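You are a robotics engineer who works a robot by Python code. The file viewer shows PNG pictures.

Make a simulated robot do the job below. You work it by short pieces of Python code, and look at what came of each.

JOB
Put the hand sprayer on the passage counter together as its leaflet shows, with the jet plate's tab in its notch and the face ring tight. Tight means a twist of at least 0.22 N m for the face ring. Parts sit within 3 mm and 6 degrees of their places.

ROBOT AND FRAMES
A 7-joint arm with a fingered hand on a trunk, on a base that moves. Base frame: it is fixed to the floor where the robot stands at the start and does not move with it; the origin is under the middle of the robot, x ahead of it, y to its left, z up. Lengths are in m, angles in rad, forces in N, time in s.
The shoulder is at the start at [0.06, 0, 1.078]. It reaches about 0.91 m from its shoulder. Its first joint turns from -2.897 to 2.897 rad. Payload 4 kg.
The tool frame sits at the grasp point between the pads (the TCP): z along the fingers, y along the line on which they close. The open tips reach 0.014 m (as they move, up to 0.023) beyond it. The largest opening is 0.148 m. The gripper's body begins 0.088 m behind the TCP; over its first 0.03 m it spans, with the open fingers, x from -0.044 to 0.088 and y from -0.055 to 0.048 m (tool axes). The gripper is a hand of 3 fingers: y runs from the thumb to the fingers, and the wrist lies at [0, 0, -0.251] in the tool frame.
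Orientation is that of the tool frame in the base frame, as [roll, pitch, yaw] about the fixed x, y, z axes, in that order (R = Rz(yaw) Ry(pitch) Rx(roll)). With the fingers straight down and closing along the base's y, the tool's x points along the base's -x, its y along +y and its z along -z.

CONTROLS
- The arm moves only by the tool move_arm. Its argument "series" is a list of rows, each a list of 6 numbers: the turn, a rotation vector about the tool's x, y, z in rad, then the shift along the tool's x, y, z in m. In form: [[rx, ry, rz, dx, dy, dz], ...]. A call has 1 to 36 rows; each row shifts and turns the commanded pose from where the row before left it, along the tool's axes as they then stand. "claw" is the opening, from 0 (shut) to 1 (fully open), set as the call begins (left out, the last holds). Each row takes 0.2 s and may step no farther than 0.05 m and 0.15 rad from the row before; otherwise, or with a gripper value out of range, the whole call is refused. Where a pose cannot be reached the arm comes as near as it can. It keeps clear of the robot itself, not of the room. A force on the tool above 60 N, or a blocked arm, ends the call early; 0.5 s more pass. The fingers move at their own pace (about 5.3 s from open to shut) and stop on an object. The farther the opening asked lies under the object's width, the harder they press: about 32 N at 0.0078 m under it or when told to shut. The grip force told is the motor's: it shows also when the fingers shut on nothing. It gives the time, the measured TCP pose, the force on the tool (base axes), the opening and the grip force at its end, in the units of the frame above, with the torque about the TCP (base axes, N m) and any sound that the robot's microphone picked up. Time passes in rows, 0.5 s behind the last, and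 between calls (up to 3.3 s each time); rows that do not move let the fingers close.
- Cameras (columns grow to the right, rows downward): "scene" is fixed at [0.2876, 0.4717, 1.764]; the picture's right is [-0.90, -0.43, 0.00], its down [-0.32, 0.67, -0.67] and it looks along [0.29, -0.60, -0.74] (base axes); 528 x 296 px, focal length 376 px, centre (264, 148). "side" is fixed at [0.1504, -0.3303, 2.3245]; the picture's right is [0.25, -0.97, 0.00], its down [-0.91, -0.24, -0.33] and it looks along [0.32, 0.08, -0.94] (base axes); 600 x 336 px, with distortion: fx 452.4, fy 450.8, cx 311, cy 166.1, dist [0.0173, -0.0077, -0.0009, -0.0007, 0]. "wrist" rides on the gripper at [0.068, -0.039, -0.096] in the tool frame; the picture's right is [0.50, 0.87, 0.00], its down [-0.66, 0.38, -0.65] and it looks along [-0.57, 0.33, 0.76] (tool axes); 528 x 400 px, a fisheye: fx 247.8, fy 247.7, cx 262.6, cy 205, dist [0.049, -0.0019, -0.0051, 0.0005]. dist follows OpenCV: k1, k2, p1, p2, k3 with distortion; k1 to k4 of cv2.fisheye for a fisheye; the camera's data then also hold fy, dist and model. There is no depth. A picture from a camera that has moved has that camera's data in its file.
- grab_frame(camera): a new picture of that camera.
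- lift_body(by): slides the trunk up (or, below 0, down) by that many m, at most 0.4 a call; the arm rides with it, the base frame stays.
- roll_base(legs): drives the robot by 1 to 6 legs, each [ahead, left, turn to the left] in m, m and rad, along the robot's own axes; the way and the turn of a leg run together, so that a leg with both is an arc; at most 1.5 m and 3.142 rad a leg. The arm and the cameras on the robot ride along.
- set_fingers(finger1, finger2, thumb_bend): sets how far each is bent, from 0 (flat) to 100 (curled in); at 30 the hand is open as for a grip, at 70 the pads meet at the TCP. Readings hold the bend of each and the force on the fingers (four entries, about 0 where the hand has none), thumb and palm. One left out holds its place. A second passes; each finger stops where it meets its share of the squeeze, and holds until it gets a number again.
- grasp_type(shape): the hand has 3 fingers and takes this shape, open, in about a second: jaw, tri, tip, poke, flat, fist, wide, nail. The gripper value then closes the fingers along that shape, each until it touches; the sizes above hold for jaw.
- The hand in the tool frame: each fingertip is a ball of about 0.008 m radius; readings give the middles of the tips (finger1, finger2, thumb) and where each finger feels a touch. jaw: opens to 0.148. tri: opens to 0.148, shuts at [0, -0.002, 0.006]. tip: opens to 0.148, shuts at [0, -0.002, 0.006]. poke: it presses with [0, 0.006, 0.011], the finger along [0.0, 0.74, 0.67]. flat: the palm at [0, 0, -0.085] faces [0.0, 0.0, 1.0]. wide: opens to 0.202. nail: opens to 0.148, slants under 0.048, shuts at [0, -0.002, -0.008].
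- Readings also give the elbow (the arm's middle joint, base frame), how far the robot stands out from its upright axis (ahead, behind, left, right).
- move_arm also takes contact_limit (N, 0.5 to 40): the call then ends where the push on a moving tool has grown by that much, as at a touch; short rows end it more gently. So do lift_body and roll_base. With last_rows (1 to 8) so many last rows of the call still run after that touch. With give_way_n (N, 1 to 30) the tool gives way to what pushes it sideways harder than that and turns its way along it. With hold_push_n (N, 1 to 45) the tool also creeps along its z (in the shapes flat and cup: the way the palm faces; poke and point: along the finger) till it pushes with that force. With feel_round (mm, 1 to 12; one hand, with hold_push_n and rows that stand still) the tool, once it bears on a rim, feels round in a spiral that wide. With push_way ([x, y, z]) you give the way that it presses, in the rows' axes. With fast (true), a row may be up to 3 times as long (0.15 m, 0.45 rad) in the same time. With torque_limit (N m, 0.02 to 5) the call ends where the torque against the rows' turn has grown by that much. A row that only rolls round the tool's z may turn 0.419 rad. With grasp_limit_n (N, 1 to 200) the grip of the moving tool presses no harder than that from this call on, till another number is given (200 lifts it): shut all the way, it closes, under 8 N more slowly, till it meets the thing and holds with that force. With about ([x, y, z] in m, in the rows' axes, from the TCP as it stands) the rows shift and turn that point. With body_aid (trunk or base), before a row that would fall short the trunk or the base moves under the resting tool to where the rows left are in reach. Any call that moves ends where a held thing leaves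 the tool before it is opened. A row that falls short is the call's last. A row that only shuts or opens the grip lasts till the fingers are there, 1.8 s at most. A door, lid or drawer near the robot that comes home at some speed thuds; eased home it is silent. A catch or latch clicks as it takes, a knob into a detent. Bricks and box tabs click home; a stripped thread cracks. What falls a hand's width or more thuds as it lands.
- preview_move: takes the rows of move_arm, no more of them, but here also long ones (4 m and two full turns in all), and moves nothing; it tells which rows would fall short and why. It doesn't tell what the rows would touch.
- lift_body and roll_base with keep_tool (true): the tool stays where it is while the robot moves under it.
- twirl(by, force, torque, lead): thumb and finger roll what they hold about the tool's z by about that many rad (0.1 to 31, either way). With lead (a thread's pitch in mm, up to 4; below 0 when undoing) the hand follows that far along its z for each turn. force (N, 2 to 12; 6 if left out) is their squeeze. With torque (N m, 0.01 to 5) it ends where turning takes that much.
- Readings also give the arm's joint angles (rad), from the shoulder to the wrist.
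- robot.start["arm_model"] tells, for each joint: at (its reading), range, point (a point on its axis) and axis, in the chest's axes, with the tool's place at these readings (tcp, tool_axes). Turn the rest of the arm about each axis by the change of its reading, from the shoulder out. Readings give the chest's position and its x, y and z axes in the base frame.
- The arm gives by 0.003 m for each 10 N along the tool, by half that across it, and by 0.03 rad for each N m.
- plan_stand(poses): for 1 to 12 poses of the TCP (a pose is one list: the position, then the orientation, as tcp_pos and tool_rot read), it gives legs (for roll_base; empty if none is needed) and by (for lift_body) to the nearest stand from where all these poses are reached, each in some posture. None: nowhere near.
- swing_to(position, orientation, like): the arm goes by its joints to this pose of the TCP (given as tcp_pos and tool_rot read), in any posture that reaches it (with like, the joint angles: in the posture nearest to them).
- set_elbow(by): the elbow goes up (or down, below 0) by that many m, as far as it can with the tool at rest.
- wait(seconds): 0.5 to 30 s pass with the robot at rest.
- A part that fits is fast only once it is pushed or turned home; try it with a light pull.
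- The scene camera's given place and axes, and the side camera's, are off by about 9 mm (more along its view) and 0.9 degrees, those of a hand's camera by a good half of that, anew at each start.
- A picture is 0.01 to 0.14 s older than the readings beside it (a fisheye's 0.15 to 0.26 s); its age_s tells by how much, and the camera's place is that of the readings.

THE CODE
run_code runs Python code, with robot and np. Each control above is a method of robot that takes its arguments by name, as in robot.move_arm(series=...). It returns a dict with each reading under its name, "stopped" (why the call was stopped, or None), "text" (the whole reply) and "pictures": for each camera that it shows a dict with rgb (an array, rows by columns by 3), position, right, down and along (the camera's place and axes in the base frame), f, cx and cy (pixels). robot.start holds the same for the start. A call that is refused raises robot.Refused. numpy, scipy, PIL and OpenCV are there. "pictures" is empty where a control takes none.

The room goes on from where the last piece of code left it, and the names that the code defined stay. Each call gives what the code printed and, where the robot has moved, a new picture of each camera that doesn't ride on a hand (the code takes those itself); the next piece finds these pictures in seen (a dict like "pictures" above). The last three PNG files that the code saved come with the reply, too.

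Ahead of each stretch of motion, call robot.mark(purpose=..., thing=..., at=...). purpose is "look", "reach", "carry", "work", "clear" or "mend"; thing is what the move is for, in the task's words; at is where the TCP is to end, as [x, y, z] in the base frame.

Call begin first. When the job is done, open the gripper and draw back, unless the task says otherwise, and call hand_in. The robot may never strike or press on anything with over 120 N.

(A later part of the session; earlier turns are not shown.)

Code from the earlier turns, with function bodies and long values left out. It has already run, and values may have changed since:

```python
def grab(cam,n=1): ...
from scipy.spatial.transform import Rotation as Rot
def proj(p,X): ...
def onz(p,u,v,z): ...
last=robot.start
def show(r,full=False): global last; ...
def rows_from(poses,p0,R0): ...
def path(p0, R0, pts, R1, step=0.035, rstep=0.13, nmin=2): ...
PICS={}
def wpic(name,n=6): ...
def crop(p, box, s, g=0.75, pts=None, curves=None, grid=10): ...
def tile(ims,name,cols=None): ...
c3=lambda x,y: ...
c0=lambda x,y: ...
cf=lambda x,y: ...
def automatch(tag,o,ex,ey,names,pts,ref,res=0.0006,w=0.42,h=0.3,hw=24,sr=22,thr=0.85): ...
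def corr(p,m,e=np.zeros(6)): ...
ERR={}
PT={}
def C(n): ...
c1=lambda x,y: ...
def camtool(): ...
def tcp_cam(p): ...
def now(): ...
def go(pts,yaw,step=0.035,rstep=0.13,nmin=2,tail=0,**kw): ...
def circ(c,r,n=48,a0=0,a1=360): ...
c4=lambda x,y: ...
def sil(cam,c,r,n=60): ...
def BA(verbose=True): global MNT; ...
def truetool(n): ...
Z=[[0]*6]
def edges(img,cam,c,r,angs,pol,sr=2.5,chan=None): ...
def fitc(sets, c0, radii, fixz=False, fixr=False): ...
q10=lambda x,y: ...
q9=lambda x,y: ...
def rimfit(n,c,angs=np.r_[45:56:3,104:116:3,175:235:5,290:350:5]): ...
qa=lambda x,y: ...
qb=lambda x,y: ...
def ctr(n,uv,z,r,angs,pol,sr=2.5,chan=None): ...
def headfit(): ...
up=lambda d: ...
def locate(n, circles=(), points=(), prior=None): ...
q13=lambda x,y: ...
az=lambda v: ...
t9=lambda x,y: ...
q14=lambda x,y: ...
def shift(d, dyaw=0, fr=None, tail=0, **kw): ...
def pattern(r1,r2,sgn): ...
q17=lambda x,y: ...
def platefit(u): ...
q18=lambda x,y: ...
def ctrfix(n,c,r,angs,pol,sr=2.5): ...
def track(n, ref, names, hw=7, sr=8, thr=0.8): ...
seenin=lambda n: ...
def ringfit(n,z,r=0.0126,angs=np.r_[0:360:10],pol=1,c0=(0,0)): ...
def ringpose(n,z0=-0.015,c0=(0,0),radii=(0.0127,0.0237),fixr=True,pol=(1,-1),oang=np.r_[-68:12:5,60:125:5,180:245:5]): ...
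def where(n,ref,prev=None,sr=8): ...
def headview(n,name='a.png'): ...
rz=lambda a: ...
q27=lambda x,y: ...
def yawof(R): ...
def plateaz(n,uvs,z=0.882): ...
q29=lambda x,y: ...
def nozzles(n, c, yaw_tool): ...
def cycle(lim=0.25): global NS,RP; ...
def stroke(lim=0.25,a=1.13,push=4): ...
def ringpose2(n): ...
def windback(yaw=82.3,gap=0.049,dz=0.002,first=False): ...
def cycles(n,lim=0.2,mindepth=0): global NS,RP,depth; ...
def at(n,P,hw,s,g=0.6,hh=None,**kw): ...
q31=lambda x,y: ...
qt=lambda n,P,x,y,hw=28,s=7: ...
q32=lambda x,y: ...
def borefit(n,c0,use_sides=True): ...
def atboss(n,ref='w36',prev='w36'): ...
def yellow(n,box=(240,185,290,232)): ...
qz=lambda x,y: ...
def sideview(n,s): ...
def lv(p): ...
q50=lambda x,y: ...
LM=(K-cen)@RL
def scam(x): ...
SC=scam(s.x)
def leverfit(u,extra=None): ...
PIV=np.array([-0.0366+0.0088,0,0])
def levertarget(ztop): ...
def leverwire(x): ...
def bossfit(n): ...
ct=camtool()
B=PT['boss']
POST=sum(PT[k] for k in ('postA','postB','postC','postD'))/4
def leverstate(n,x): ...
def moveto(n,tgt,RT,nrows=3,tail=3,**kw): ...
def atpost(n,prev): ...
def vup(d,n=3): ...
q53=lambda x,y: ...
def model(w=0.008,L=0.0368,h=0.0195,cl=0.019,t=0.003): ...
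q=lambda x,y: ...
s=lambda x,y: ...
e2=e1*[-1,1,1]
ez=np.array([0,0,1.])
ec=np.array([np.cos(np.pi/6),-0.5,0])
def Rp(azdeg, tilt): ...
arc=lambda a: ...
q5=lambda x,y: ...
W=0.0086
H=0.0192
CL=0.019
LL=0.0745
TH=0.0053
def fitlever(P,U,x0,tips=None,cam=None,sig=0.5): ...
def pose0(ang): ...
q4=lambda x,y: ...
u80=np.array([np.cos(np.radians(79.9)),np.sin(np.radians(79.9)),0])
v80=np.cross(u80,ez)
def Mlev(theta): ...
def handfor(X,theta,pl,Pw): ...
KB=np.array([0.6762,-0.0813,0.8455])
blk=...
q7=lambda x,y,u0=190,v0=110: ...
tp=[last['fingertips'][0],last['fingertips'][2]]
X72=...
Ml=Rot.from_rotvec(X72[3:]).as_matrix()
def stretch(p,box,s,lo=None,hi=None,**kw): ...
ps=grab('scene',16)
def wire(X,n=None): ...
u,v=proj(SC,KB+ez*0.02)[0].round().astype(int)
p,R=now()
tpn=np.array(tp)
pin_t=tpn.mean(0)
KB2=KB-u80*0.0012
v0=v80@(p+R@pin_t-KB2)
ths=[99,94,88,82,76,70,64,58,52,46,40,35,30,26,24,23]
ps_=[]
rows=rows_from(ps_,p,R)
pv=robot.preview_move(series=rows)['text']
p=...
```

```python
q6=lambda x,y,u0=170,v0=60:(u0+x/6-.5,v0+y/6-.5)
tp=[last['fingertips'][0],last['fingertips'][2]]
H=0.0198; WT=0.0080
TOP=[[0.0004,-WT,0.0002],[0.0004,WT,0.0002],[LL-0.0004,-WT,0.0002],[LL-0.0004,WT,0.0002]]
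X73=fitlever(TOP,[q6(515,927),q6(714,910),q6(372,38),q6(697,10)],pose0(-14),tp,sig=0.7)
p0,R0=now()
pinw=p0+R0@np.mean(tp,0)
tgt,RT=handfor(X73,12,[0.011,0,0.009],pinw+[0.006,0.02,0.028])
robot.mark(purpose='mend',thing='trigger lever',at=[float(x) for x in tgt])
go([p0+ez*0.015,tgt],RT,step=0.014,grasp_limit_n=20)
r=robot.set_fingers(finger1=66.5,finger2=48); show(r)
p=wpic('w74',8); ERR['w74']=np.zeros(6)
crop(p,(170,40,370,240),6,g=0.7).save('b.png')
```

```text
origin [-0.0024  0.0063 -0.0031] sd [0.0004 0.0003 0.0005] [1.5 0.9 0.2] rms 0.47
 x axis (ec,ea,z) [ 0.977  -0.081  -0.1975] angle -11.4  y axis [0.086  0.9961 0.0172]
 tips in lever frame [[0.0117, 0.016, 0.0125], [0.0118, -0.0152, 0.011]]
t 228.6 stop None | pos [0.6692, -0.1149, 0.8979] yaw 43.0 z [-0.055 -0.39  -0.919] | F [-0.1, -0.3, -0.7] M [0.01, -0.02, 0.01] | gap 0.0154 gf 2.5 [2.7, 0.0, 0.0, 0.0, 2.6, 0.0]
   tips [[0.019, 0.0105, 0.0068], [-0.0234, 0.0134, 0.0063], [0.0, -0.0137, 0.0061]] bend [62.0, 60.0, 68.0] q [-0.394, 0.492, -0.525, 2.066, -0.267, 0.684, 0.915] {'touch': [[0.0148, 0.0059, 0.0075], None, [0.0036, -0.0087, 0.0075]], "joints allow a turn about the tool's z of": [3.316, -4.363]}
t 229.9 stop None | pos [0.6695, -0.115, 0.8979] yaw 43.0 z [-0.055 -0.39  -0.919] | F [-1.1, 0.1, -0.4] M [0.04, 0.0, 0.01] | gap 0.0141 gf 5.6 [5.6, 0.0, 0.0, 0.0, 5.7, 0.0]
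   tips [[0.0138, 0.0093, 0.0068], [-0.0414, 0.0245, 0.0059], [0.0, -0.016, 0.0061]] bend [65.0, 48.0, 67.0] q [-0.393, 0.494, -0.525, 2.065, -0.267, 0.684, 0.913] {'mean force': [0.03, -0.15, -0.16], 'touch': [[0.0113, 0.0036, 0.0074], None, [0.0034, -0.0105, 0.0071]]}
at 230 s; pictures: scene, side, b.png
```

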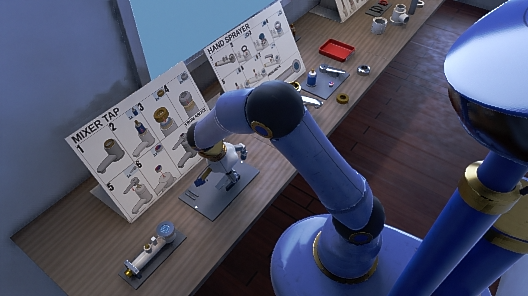

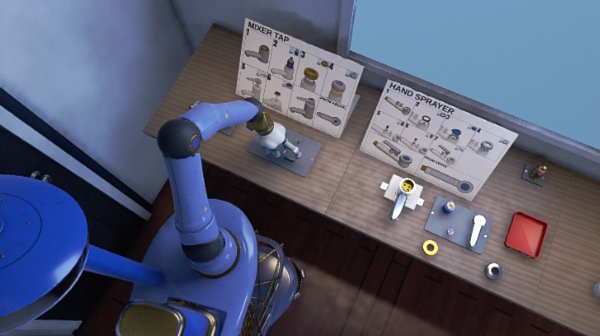

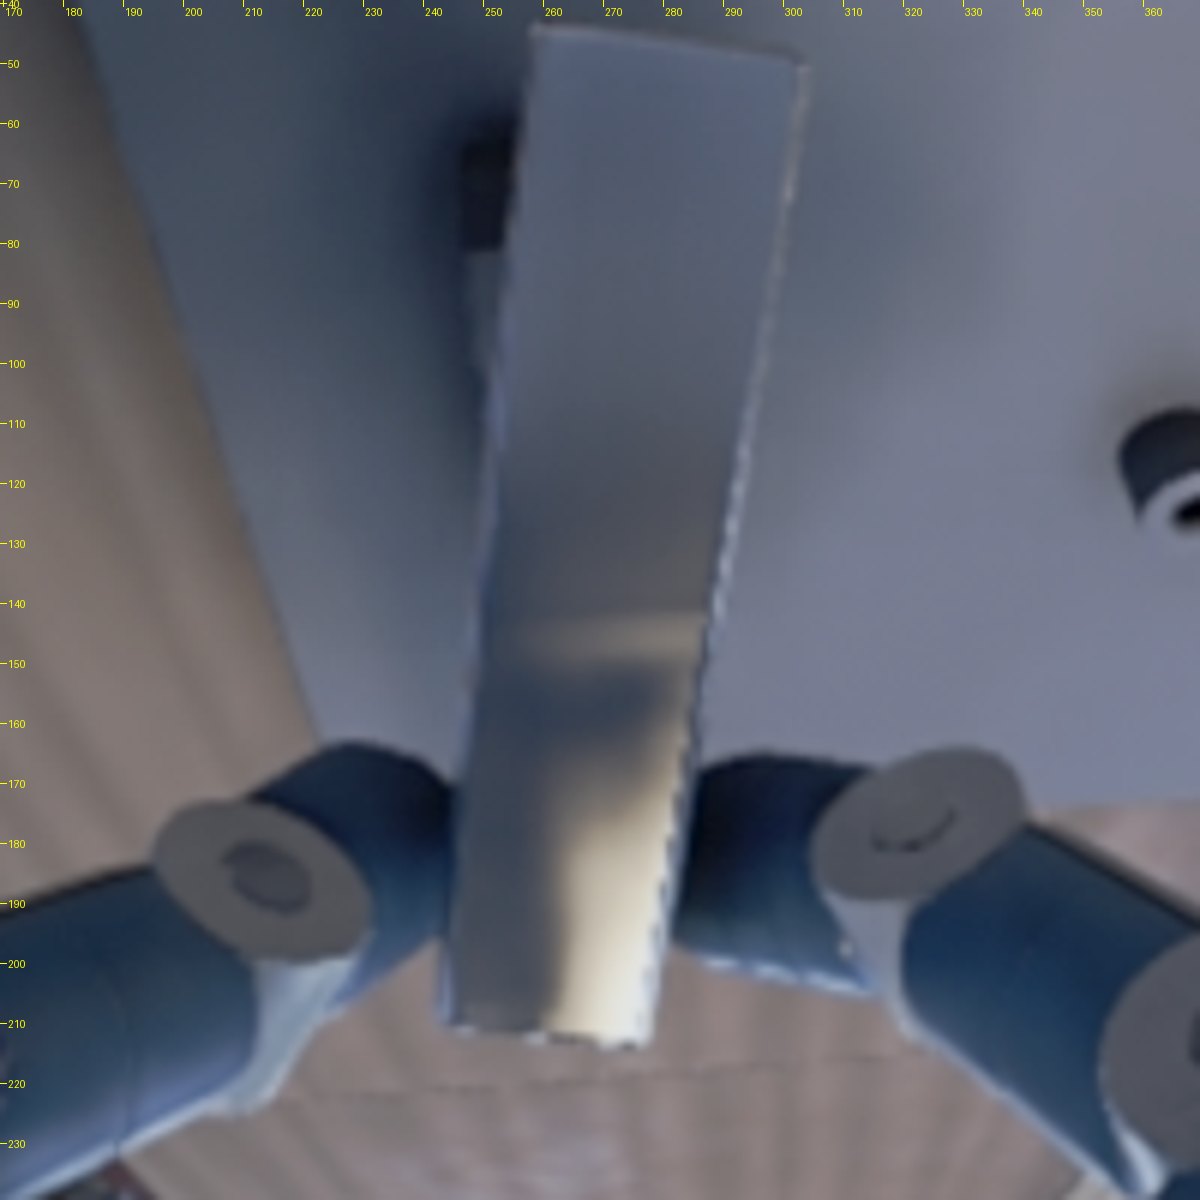

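```python
tp=[last['fingertips'][0],last['fingertips'][2]]
g=lambda x,y:q6(x,y,170,40)
X74=fitlever(TOP,[g(445,1027),g(650,1048),g(533,28),g(808,62)],pose0(-3),tp,sig=0.7)
crop(PICS['w74'],(220,30,330,230),6,g=0.7,curves=[proj(ct,wire(X74))]).save('a.png')
ps=grab('scene',12)
u,v=proj(SC,np.array(last['tcp_pos']))[0].round().astype(int)
tile([crop(ps,(u-28,v-15,u+12,v+25),20,g=0.7),crop(ps,(u-28,v-15,u+12,v+25),20,g=0.7,curves=[proj(SC,wire(X74,'w74'))])],'b.png')
print({k:PT[k].round(4).tolist() for k in PT if not k.startswith('a')}); print(seenin('w54')); print(LM,PIV)
```

```text
origin [-0.003   0.0002 -0.0058] sd [0.0002 0.0002 0.0004] [1.9 1.6 0.2] rms 0.83
 x axis (ec,ea,z) [0.9936 0.0998 0.0533] angle 3.1  y axis [-0.0977  0.9944 -0.0408]
 tips in lever frame [[0.0122, 0.0147, 0.0126], [0.01, -0.014, 0.0108]]
{'oring': [0.7128, -0.1747, 0.8291], 'screwR': [0.6895, -0.2037, 0.8286], 'plate': [0.692, -0.0344, 0.8364], 'plunger': [0.7412, -0.1385, 0.8506], 'trayB': [0.6202, -0.1976, 0.8269], 'trayC': [0.6605, 0.0271, 0.8269], 'ring': [0.5519, -0.4199, 0.8338], 'm1_598_180': [0.894, -0.2345, 0.9867], 'm1_472_310': [0.8696, -0.1514, 0.9187], 'm1_400_335': [0.8698, -0.1071, 0.9056], 'm1_385_425': [0.8448, -0.0918, 0.858], 'm1_490_425': [0.8334, -0.1549, 0.8577], 'm1_645_380': [0.8303, -0.2497, 0.8817], 'm1_545_380': [0.841, -0.1903, 0.8818], 'm1_298_120': [0.9437, -0.0606, 1.0181], 'm1_298_160': [0.932, -0.0582, 0.9972], 'm1_430_140': [0.9274, -0.1369, 1.0061], 'm1_487_62': [0.9418, -0.1762, 1.0475], 'm1_322_282': [0.8938, -0.064, 0.9332], 'm2_215_235': [0.9218, -0.003, 0.9626], 'm2_192_75': [0.9735, 0.0003, 1.046], 'm2_137_350': [0.8962, 0.0516, 0.9027], 'm2_60_455': [0.8735, 0.1053, 0.8477], 'm2_597_145': [0.9061, -0.2364, 1.0078], 's2_268_110': [0.8471, -0.5308, 1.0225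], 's2_270_260': [0.8041, -0.5227, 0.9447], 's2_268_402': [0.7641, -0.5153, 0.87], 's2_80_388': [0.7896, -0.4048, 0.8773], 's2_130_358': [0.7924, -0.4363, 0.8931], 's2_222_380': [0.7754, -0.4886, 0.8814], 's2_330_300': [0.7854, -0.5547, 0.9239], 's2_500_285': [0.7699, -0.6527, 0.9318], 's2_410_235': [0.7947, -0.6034, 0.9578], 's2_377_275': [0.7872, -0.5832, 0.9368], 'levA': [0.6565, -0.1453, 0.8505], 'levB': [0.6724, -0.148, 0.8505], 'levC': [0.6691, -0.0726, 0.8503], 'levD': [0.6852, -0.0758, 0.8505], 'spring': [0.7423, -0.0791, 0.8409], 'trayA': [0.7564, -0.2214, 0.8283], 'trayD': [0.7971, 0.0037, 0.8276], 'm2_270_440': [0.8552, -0.0217, 0.854], 'm2_135_295': [0.9128, 0.049, 0.9315], 's2_385_412': [0.7458, -0.5781, 0.8679], 'postA': [0.7413, 0.1672, 0.8895], 'postB': [0.7504, 0.1656, 0.8894], 'postC': [0.7429, 0.1763, 0.8894], 'postD': [0.7519, 0.1747, 0.8892], 'notchR': [0.7492, 0.1494, 0.8822], 'notchRi': [0.7481, 0.1459, 0.8791], 'boss': [0.7506, 0.1937, 0.8804], 'm9_215_235': [0.9216, -0.0051, 0.9632], 'm9_137_350': [0.8957, 0.0488, 0.9029], 'm9_270_412': [0.8552, -0.0212, 0.8767], 'm9_60_455': [0.8728, 0.1015, 0.8477], 'm9_135_295': [0.9124, 0.0465, 0.9318], 'm9_140_460': [0.8626, 0.0542, 0.8451], 'm9_80_355': [0.9002, 0.0832, 0.9005], 'm9_197_295': [0.9055, 0.0095, 0.9316], 'm9_135_385': [0.8855, 0.0522, 0.8844], 'screwL': [0.7275, 0.0089, 0.8289], 'notchL': [0.7353, 0.1503, 0.8779], 'head': [0.7394, 0.1313, 0.8774], 'm2_35_295': [0.9226, 0.1082, 0.9319], 's2_101_280': [0.8186, -0.4239, 0.9339], 's2_280_440': [0.751, -0.5189, 0.8507], 's1_385_345': [0.765, -0.5876, 0.9003], 'm18_268_425': [0.8583, -0.0273, 0.8617], 'm18_268_365': [0.8763, -0.0313, 0.8934], 'clampF': [0.7799, 0.2474, 0.8653], 'clampN': [0.7418, 0.2544, 0.866], 'n18_35_298': [0.9218, 0.104, 0.9302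], 'facering': [0.7393, 0.1306, 0.8841], 's1_385_412': [0.7453, -0.5832, 0.8657], 'bpc': [0.7315, 0.2835, 0.8263], 'bpb': [0.7318, 0.2833, 0.8209]}
['m1_645_380', 'm1_322_282', 'trayA', 'trayD', 'm9_137_350', 'm9_60_455', 'm9_135_295', 'm9_140_460', 'm9_80_355', 'm9_135_385', 'screwL', 'm18_268_365', 'clampF', 'clampN', 'facering']
[[-0.0365 -0.0077 -0.    ]
 [-0.0367  0.0077  0.    ]
 [ 0.037  -0.0079 -0.    ]
 [ 0.0362  0.0079  0.    ]] [-0.0278  0.      0.    ]
at 230 s; pictures: a.png, b.png
```

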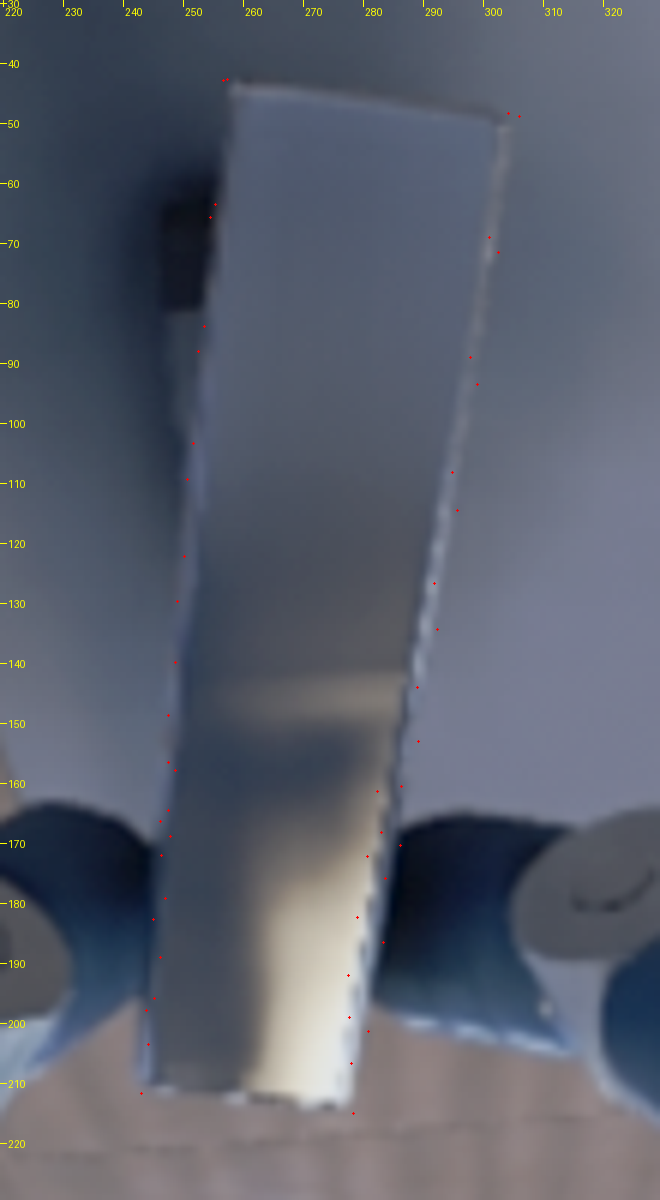

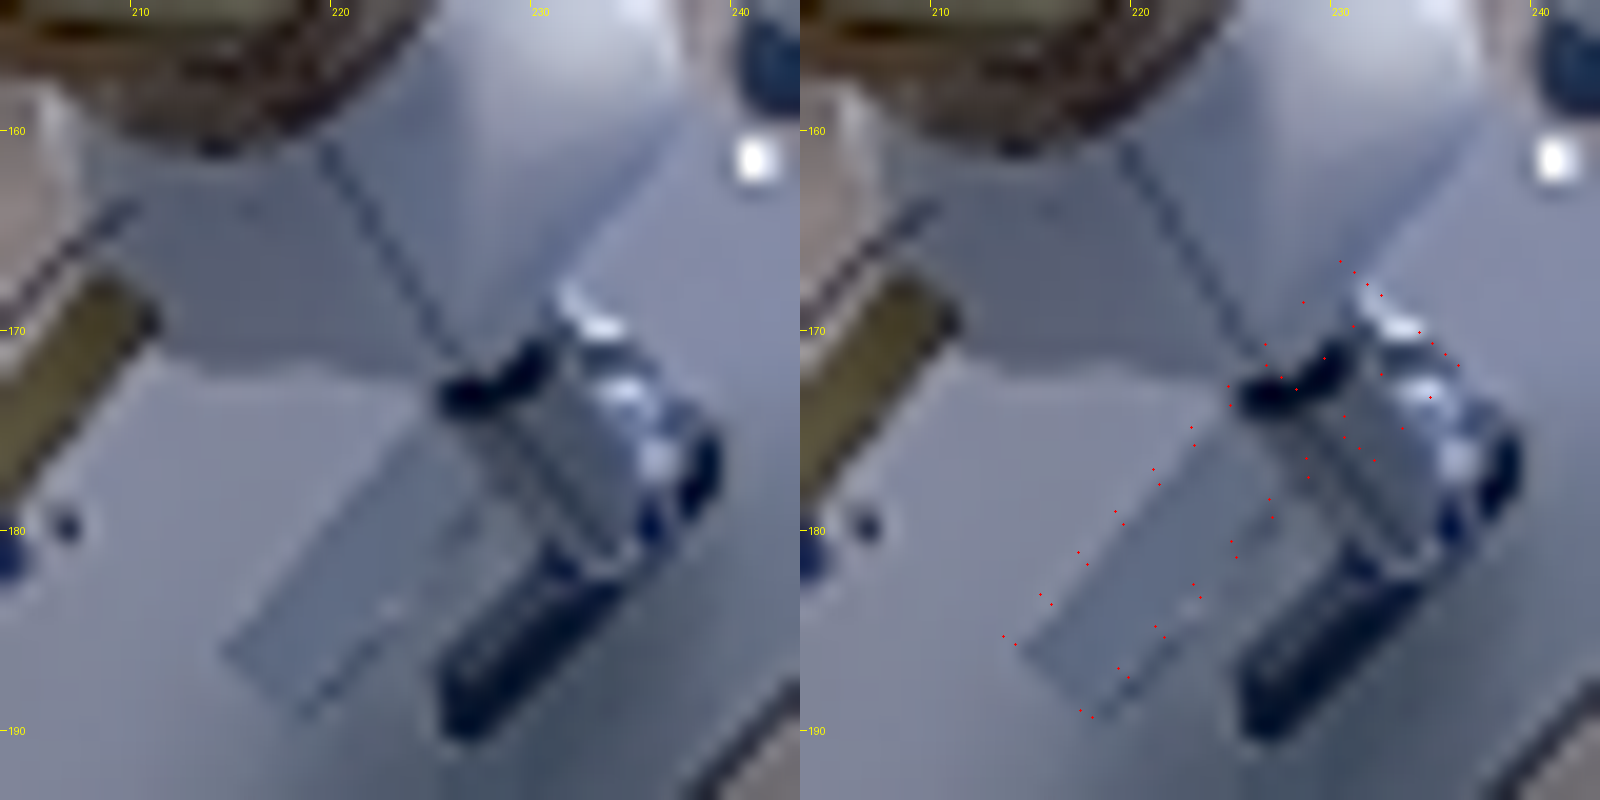

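```python
tgt,RT=handfor(X74,0,[0.0092,0,0],[POST[0],POST[1],0.9165])
robot.mark(purpose='carry',thing='trigger lever',at=[float(x) for x in tgt])
r=robot.set_fingers(finger2=30); show(r)
p0,R0=now()
ps_=path(p0,R0,[[0.68,-0.07,0.93],[0.73,0.08,0.935],tgt+[-0.003,-0.015,0.018],tgt],RT,step=0.03)
Ml=Rot.from_rotvec(X74[3:]).as_matrix()
for a,b in ps_: print(a.round(3),'free',(a+b@(X74[:3]+Ml@[LL,0,TH])).round(3),'foot',(a+b@(X74[:3]+Ml@[CL,0,H])).round(3),'f2',(a+b@(e2*0.082+ez*0.006)).round(3))
rows=rows_from(ps_,p0,R0)
if last['finger forces'][0]>3:
    r=robot.move_arm(series=rows+Z*2); show(r)
p=wpic('w75',10); ERR['w75']=np.zeros(6)
KN=['clampN','clampF','facering','screwL','trayC','trayD','bpc','m9_137_350','m9_60_455','m9_135_295','m9_140_460','m9_80_355','m9_135_385']
crop(p,(0,0,528,400),3,g=0.65,grid=20,pts=proj(C('w75'),np.array([PT[k] for k in KN]))).save('a.png')
crop(p,(170,30,370,260),6,g=0.7).save('b.png')
```

```text
t 231.0 stop None | pos [0.6695, -0.1151, 0.8979] yaw 43.0 z [-0.055 -0.39  -0.919] | F [0.1, -0.4, -0.2] M [0.0, 0.01, 0.03] | gap 0.015 gf 3.5 [3.9, 0.1, 0.1, 0.1, 3.8, 0.0]
   tips [[0.0138, 0.0085, 0.0062], [-0.0577, 0.0328, 0.0068], [-0.0004, -0.0183, 0.0082]] bend [66.0, 38.0, 66.0] q [-0.393, 0.494, -0.525, 2.065, -0.267, 0.684, 0.913] {'mean force': [0.13, 0.17, -0.06], 'touch': [[0.0108, 0.003, 0.0078], None, [0.0017, -0.0126, 0.0065]]}
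[ 0.671 -0.107  0.903] free [ 0.694 -0.046  0.873] foot [ 0.675 -0.099  0.883] f2 [ 0.652 -0.182  0.928]
[ 0.676 -0.089  0.91 ] free [ 0.698 -0.027  0.882] foot [ 0.68  -0.081  0.891] f2 [ 0.658 -0.165  0.933]
[ 0.684 -0.061  0.917] free [0.705 0.002 0.892] foot [ 0.688 -0.052  0.898] f2 [ 0.667 -0.139  0.937]
[ 0.693 -0.033  0.922] free [0.713 0.032 0.9  ] foot [ 0.696 -0.023  0.904] f2 [ 0.677 -0.112  0.938]
[ 0.701 -0.005  0.925] free [0.72  0.062 0.906] foot [0.705 0.006 0.907] f2 [ 0.687 -0.085  0.937]
[0.71  0.024 0.927] free [0.727 0.091 0.912] foot [0.713 0.036 0.91 ] f2 [ 0.696 -0.057  0.936]
[0.718 0.052 0.928] free [0.734 0.121 0.916] foot [0.721 0.065 0.912] f2 [ 0.706 -0.029  0.933]
[0.726 0.081 0.928] free [0.741 0.15  0.919] foot [0.729 0.095 0.912] f2 [ 0.715 -0.     0.929]
[0.734 0.11  0.927] free [0.748 0.18  0.92 ] foot [0.736 0.124 0.911] f2 [0.724 0.028 0.924]
[0.741 0.138 0.923] free [0.754 0.209 0.92 ] foot [0.743 0.154 0.908] f2 [0.733 0.057 0.916]
[0.745 0.157 0.917] free [0.757 0.227 0.916] foot [0.747 0.173 0.902] f2 [0.738 0.076 0.907]
[0.746 0.165 0.911] free [0.758 0.235 0.911] foot [0.748 0.181 0.897] f2 [0.74  0.083 0.9  ]
t 234.0 stop None | pos [0.7464, 0.1636, 0.9105] yaw 55.3 z [-0.025  0.058 -0.998] | F [1.1, -0.9, 0.3] M [0.01, -0.01, 0.02] | gap 0.015 gf 3.9 [3.9, 0.0, 0.1, 0.1, 3.8, 0.0]
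   tips [[0.0138, 0.0085, 0.0062], [-0.0577, 0.0328, 0.0068], [-0.0004, -0.0183, 0.0082]] bend [66.0, 38.0, 66.0] q [-0.412, 0.597, -0.148, 1.663, 0.187, 0.904, 0.778] {'mean force': [0.64, 0.41, -0.49], 'touch': [[0.0112, 0.003, 0.0073], None, [0.0024, -0.0129, 0.0069]], "joints allow a turn about the tool's z of": [2.793, -4.712]}
at 234 s; pictures: scene, side, a.png, b.png
```

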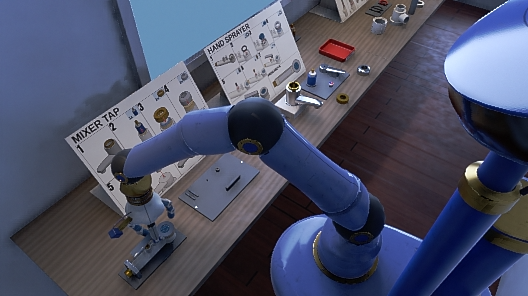

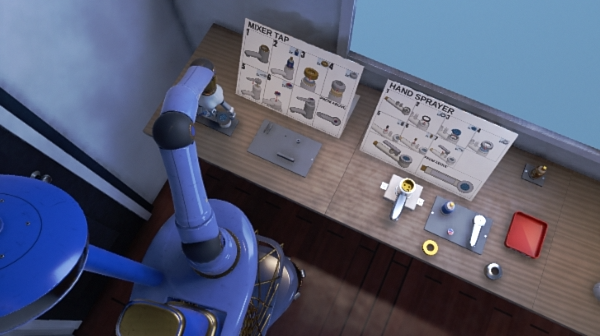

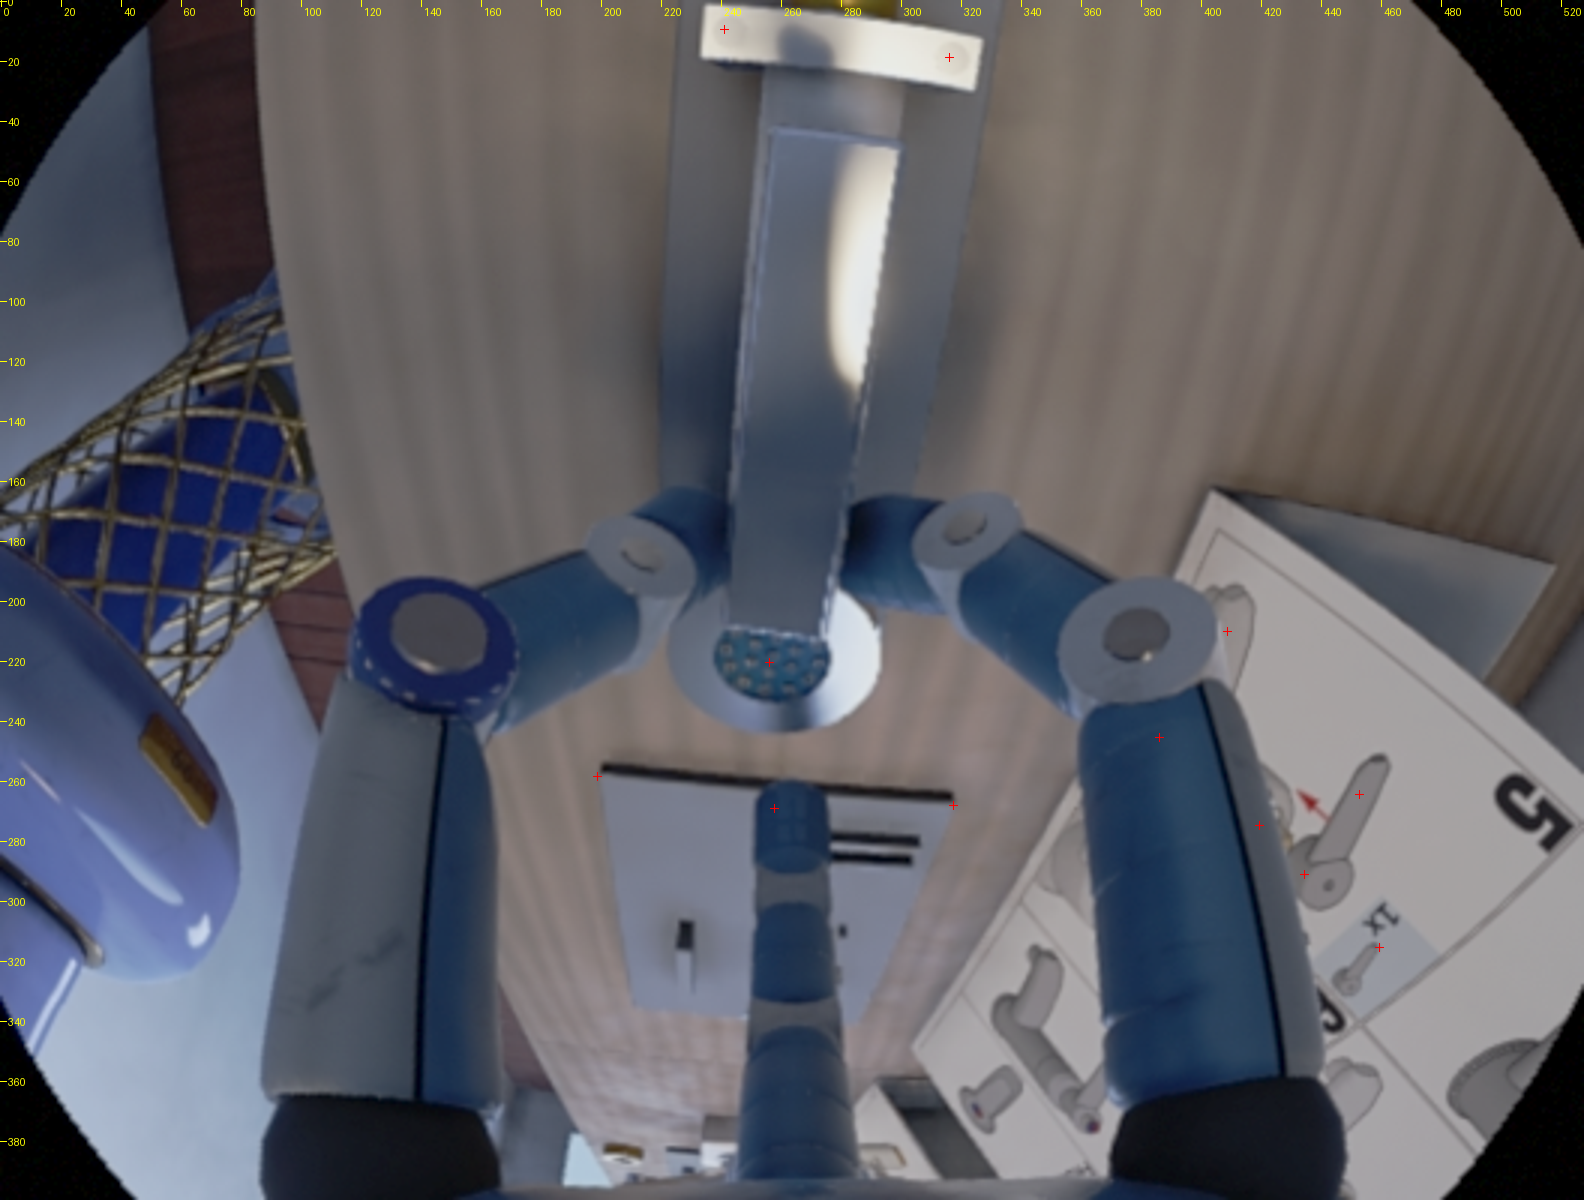

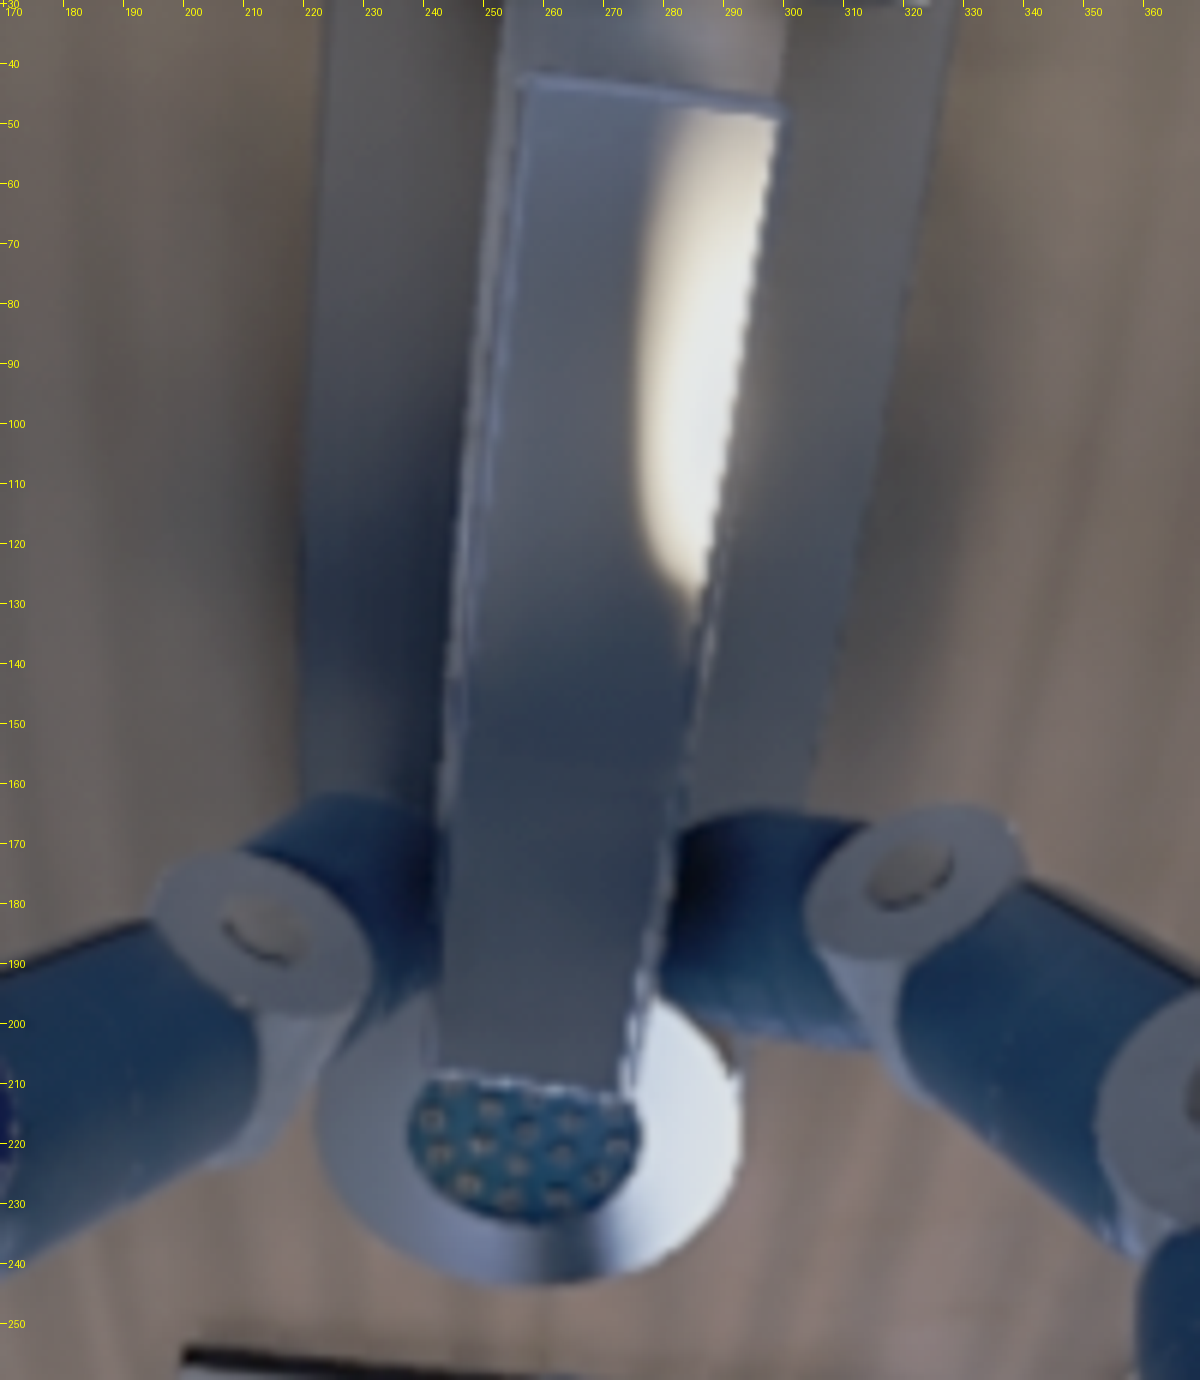

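```python
print(proj(ct,np.array([e2*0.066+ez*0.006,e2*0.082+ez*0.006])))
r=robot.set_fingers(finger1=68,finger2=30,thumb_bend=69); show(r)
p=wpic('w76',10); ERR['w76']=np.zeros(6)
crop(p,(170,0,370,300),5,g=0.7,pts=proj(ct,np.array(last['fingertips']))).save('b.png')
```

```text
[[263.1398 268.8021]
 [263.1072 280.9249]]
t 235.0 stop None | pos [0.7462, 0.1637, 0.9106] yaw 55.3 z [-0.027  0.059 -0.998] | F [-0.4, 0.3, 0.3] M [0.0, 0.0, -0.02] | gap 0.0137 gf 10.4 [10.5, 0.0, 0.0, 0.1, 10.6, 0.1]
   tips [[0.0203, 0.0144, 0.0103], [-0.0669, 0.0398, 0.0069], [-0.0005, -0.005, 0.0046]] bend [59.0, 32.0, 71.0] q [-0.41, 0.595, -0.148, 1.665, 0.187, 0.902, 0.778] {'mean force': [0.15, 0.2, -0.41], 'touch': [[0.0155, 0.0125, 0.0092], None, [0.0038, -0.0018, 0.0085]]}
at 235 s; pictures: scene, side, b.png
```

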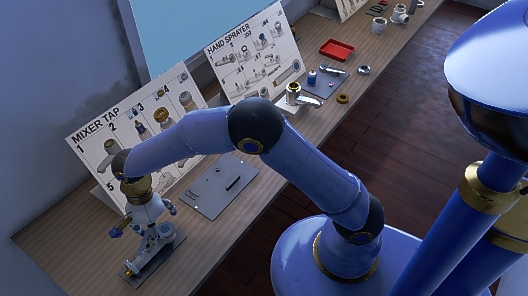

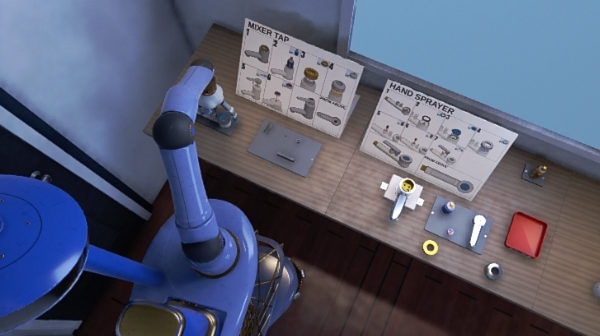

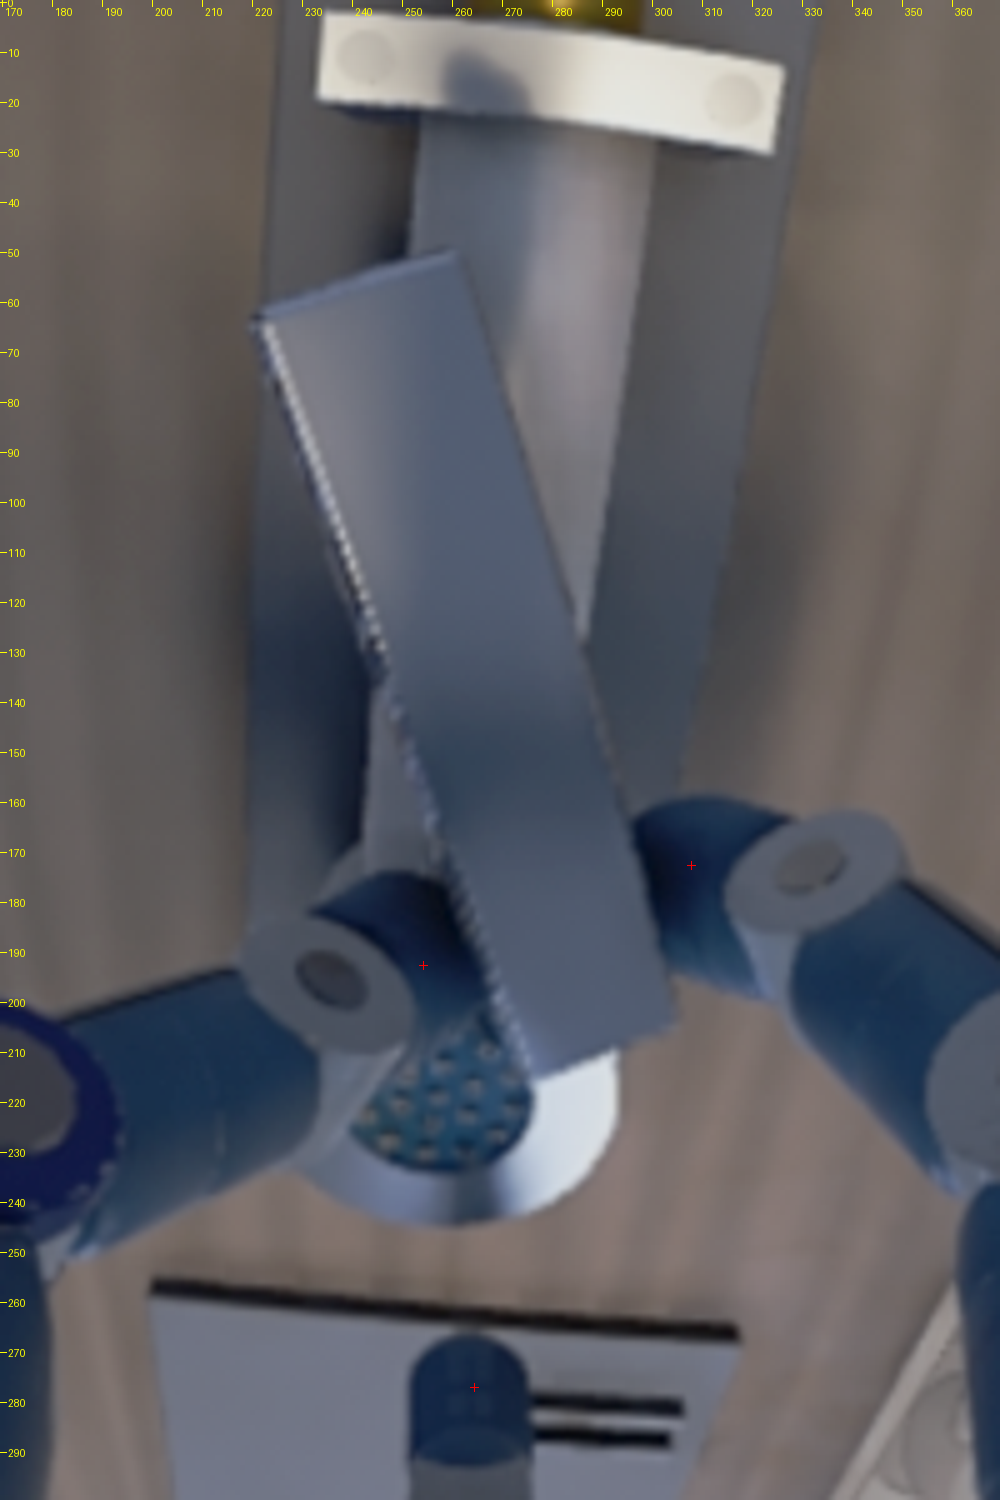

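```python
tp=[last['fingertips'][0],last['fingertips'][2]]
g=lambda x,y:(170+x/5-.5,y/5-.5)
X76=fitlever(TOP,[g(533,1084),g(680,1026),g(260,317),g(458,255)],pose0(5),None,sig=0.7)
Rl=Rot.from_rotvec(X76[3:]); print(Rl.inv().apply(np.array(tp)-X76[:3]), Rl.inv().apply(np.array([last['touch'][0],last['touch'][2]])-X76[:3]))
X76b=fitlever(TOP,[g(533,1084),g(680,1026),g(260,317),g(458,255)],pose0(5),tp,sig=0.7)
wpic('w76',20)
tile([stretch(PICS['w76'],(205,40,275,110),12,grid=5,curves=[proj(ct,wire(X76))]),stretch(PICS['w76'],(245,155,315,225),12,hi=130,grid=5,curves=[proj(ct,wire(X76))])],'a.png')
ps=grab('scene',12); pd=grab('side',12)
u,v=proj(SC,np.array(last['tcp_pos']))[0].round().astype(int)
tile([crop(ps,(u-28,v-8,u+12,v+32),20,g=0.7),crop(ps,(u-28,v-8,u+12,v+32),20,g=0.7,curves=[proj(SC,wire(X76,'w76'))])],'b.png')
```

```text
origin [ 0.0039  0.0136 -0.0036] sd [0.0003 0.0002 0.0005] [3.1 2.1 0.4] rms 0.22
 x axis (ec,ea,z) [ 0.9451 -0.2978  0.1348] angle 8.1  y axis [0.258  0.9328 0.2517]
[[ 0.0123  0.0154  0.0087]
 [ 0.0118 -0.0136  0.0104]] [[ 0.0103  0.0105  0.0091]
 [ 0.0128 -0.0075  0.0127]]
origin [ 0.0039  0.0136 -0.0035] sd [0.0003 0.0002 0.0005] [2.3 2.  0.3] rms 0.64
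 x axis (ec,ea,z) [ 0.9441 -0.299   0.1388] angle 8.4  y axis [0.2663 0.9399 0.2137]
 tips in lever frame [[0.0123, 0.015, 0.0092], [0.0118, -0.014, 0.0098]]
at 235 s; pictures: a.png, b.png
```

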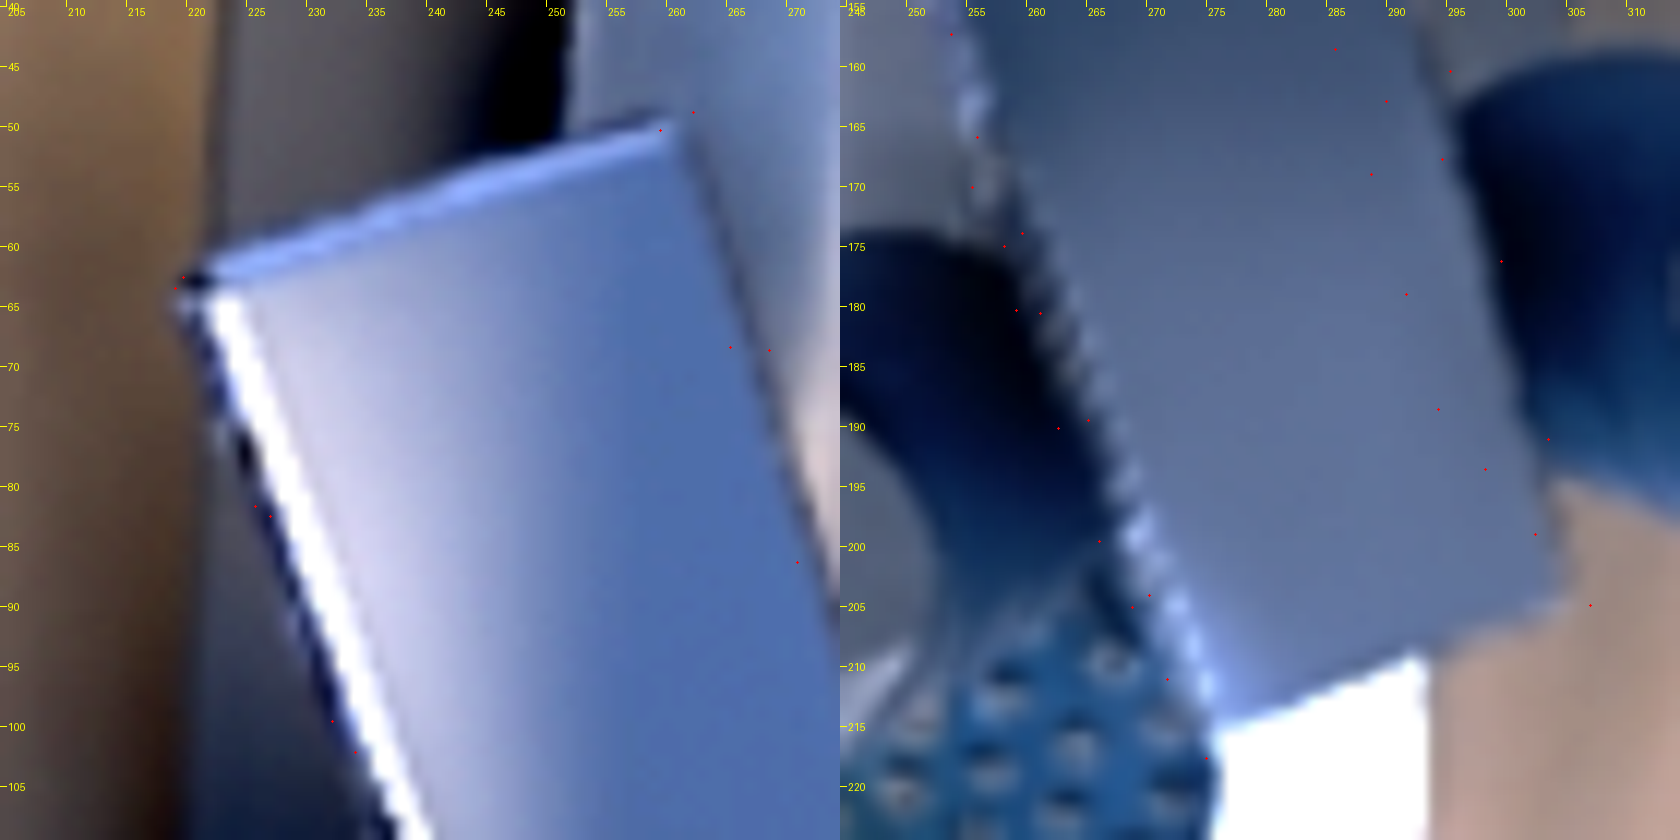

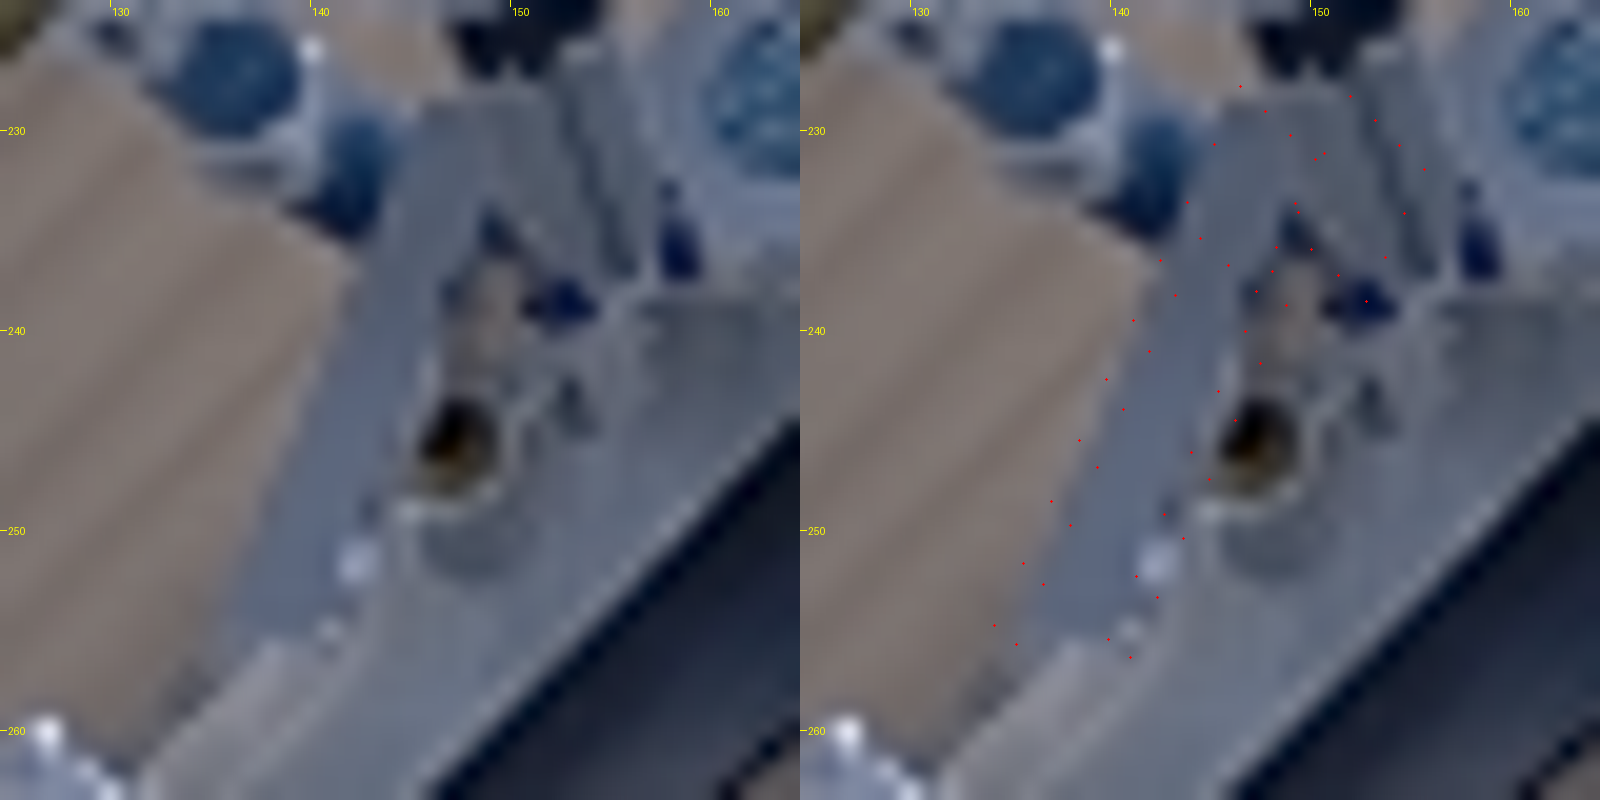

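```python
FR=np.array([0.7392,0.13065,0.8841])
locate('w76',points=[(PT['clampN'],np.array(g(366,57))),(PT['clampF'],np.array(g(734,100))),(PT['trayC'],np.array(g(149,1296))),(PT['trayD'],np.array(g(741,1343)))])
tgt,RT=handfor(X76b,0,[0.0092,0,0],[POST[0],POST[1],0.914])
print(tgt,RT[:,2],'f2 at seat',tgt-ez*0.019+RT@last['fingertips'][1]-FR)
robot.mark(purpose='carry',thing='trigger lever',at=[float(x) for x in tgt-ez*0.019])
moveto('w76',tgt,RT,nrows=5,tail=2)
p=wpic('w77',16); ERR['w77']=ERR['w76'].copy()
crop(p,(0,0,528,400),3,g=0.65,grid=20,pts=proj(C('w77'),np.array([PT[k] for k in KN]))).save('a.png')
crop(p,(170,0,370,260),6,g=0.7,curves=[proj(ct,Rot.from_rotvec(X76b[3:]).apply(TOP)+X76b[:3]),proj(C('w77'),circ(FR,0.0237,36)),proj(C('w77'),circ(B,0.0092,24))]).save('b.png')
```

```text
w76 err [-0.0003  0.0004  0.0003  0.0005 -0.0002 -0.0004] rms 0.63 []
[0.7353 0.1716 0.909 ] [ 0.2347  0.0992 -0.967 ] f2 at seat [-0.0347 -0.0276 -0.0157]
t 236.4 stop None | pos [0.7326, 0.1729, 0.9114] yaw 33.6 z [ 0.235  0.095 -0.967] | F [-0.6, -1.1, -0.2] M [-0.03, 0.01, 0.01] | gap 0.0137 gf 10.1 [10.5, 0.0, 0.0, 0.0, 10.6, 0.1]
   tips [[0.0203, 0.0144, 0.0103], [-0.0682, 0.0393, 0.0068], [-0.0005, -0.005, 0.0046]] bend [59.0, 32.0, 71.0] q [-0.567, 0.442, -0.253, 1.977, 0.246, 0.49, 1.143] {'mean force': [0.37, 0.04, 0.26], 'touch': [[0.016, 0.0124, 0.0087], None, [0.0034, -0.0028, 0.0089]], "joints allow a turn about the tool's z of": [2.618, -5.236]}
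at 236 s; pictures: scene, side, a.png, b.png
```

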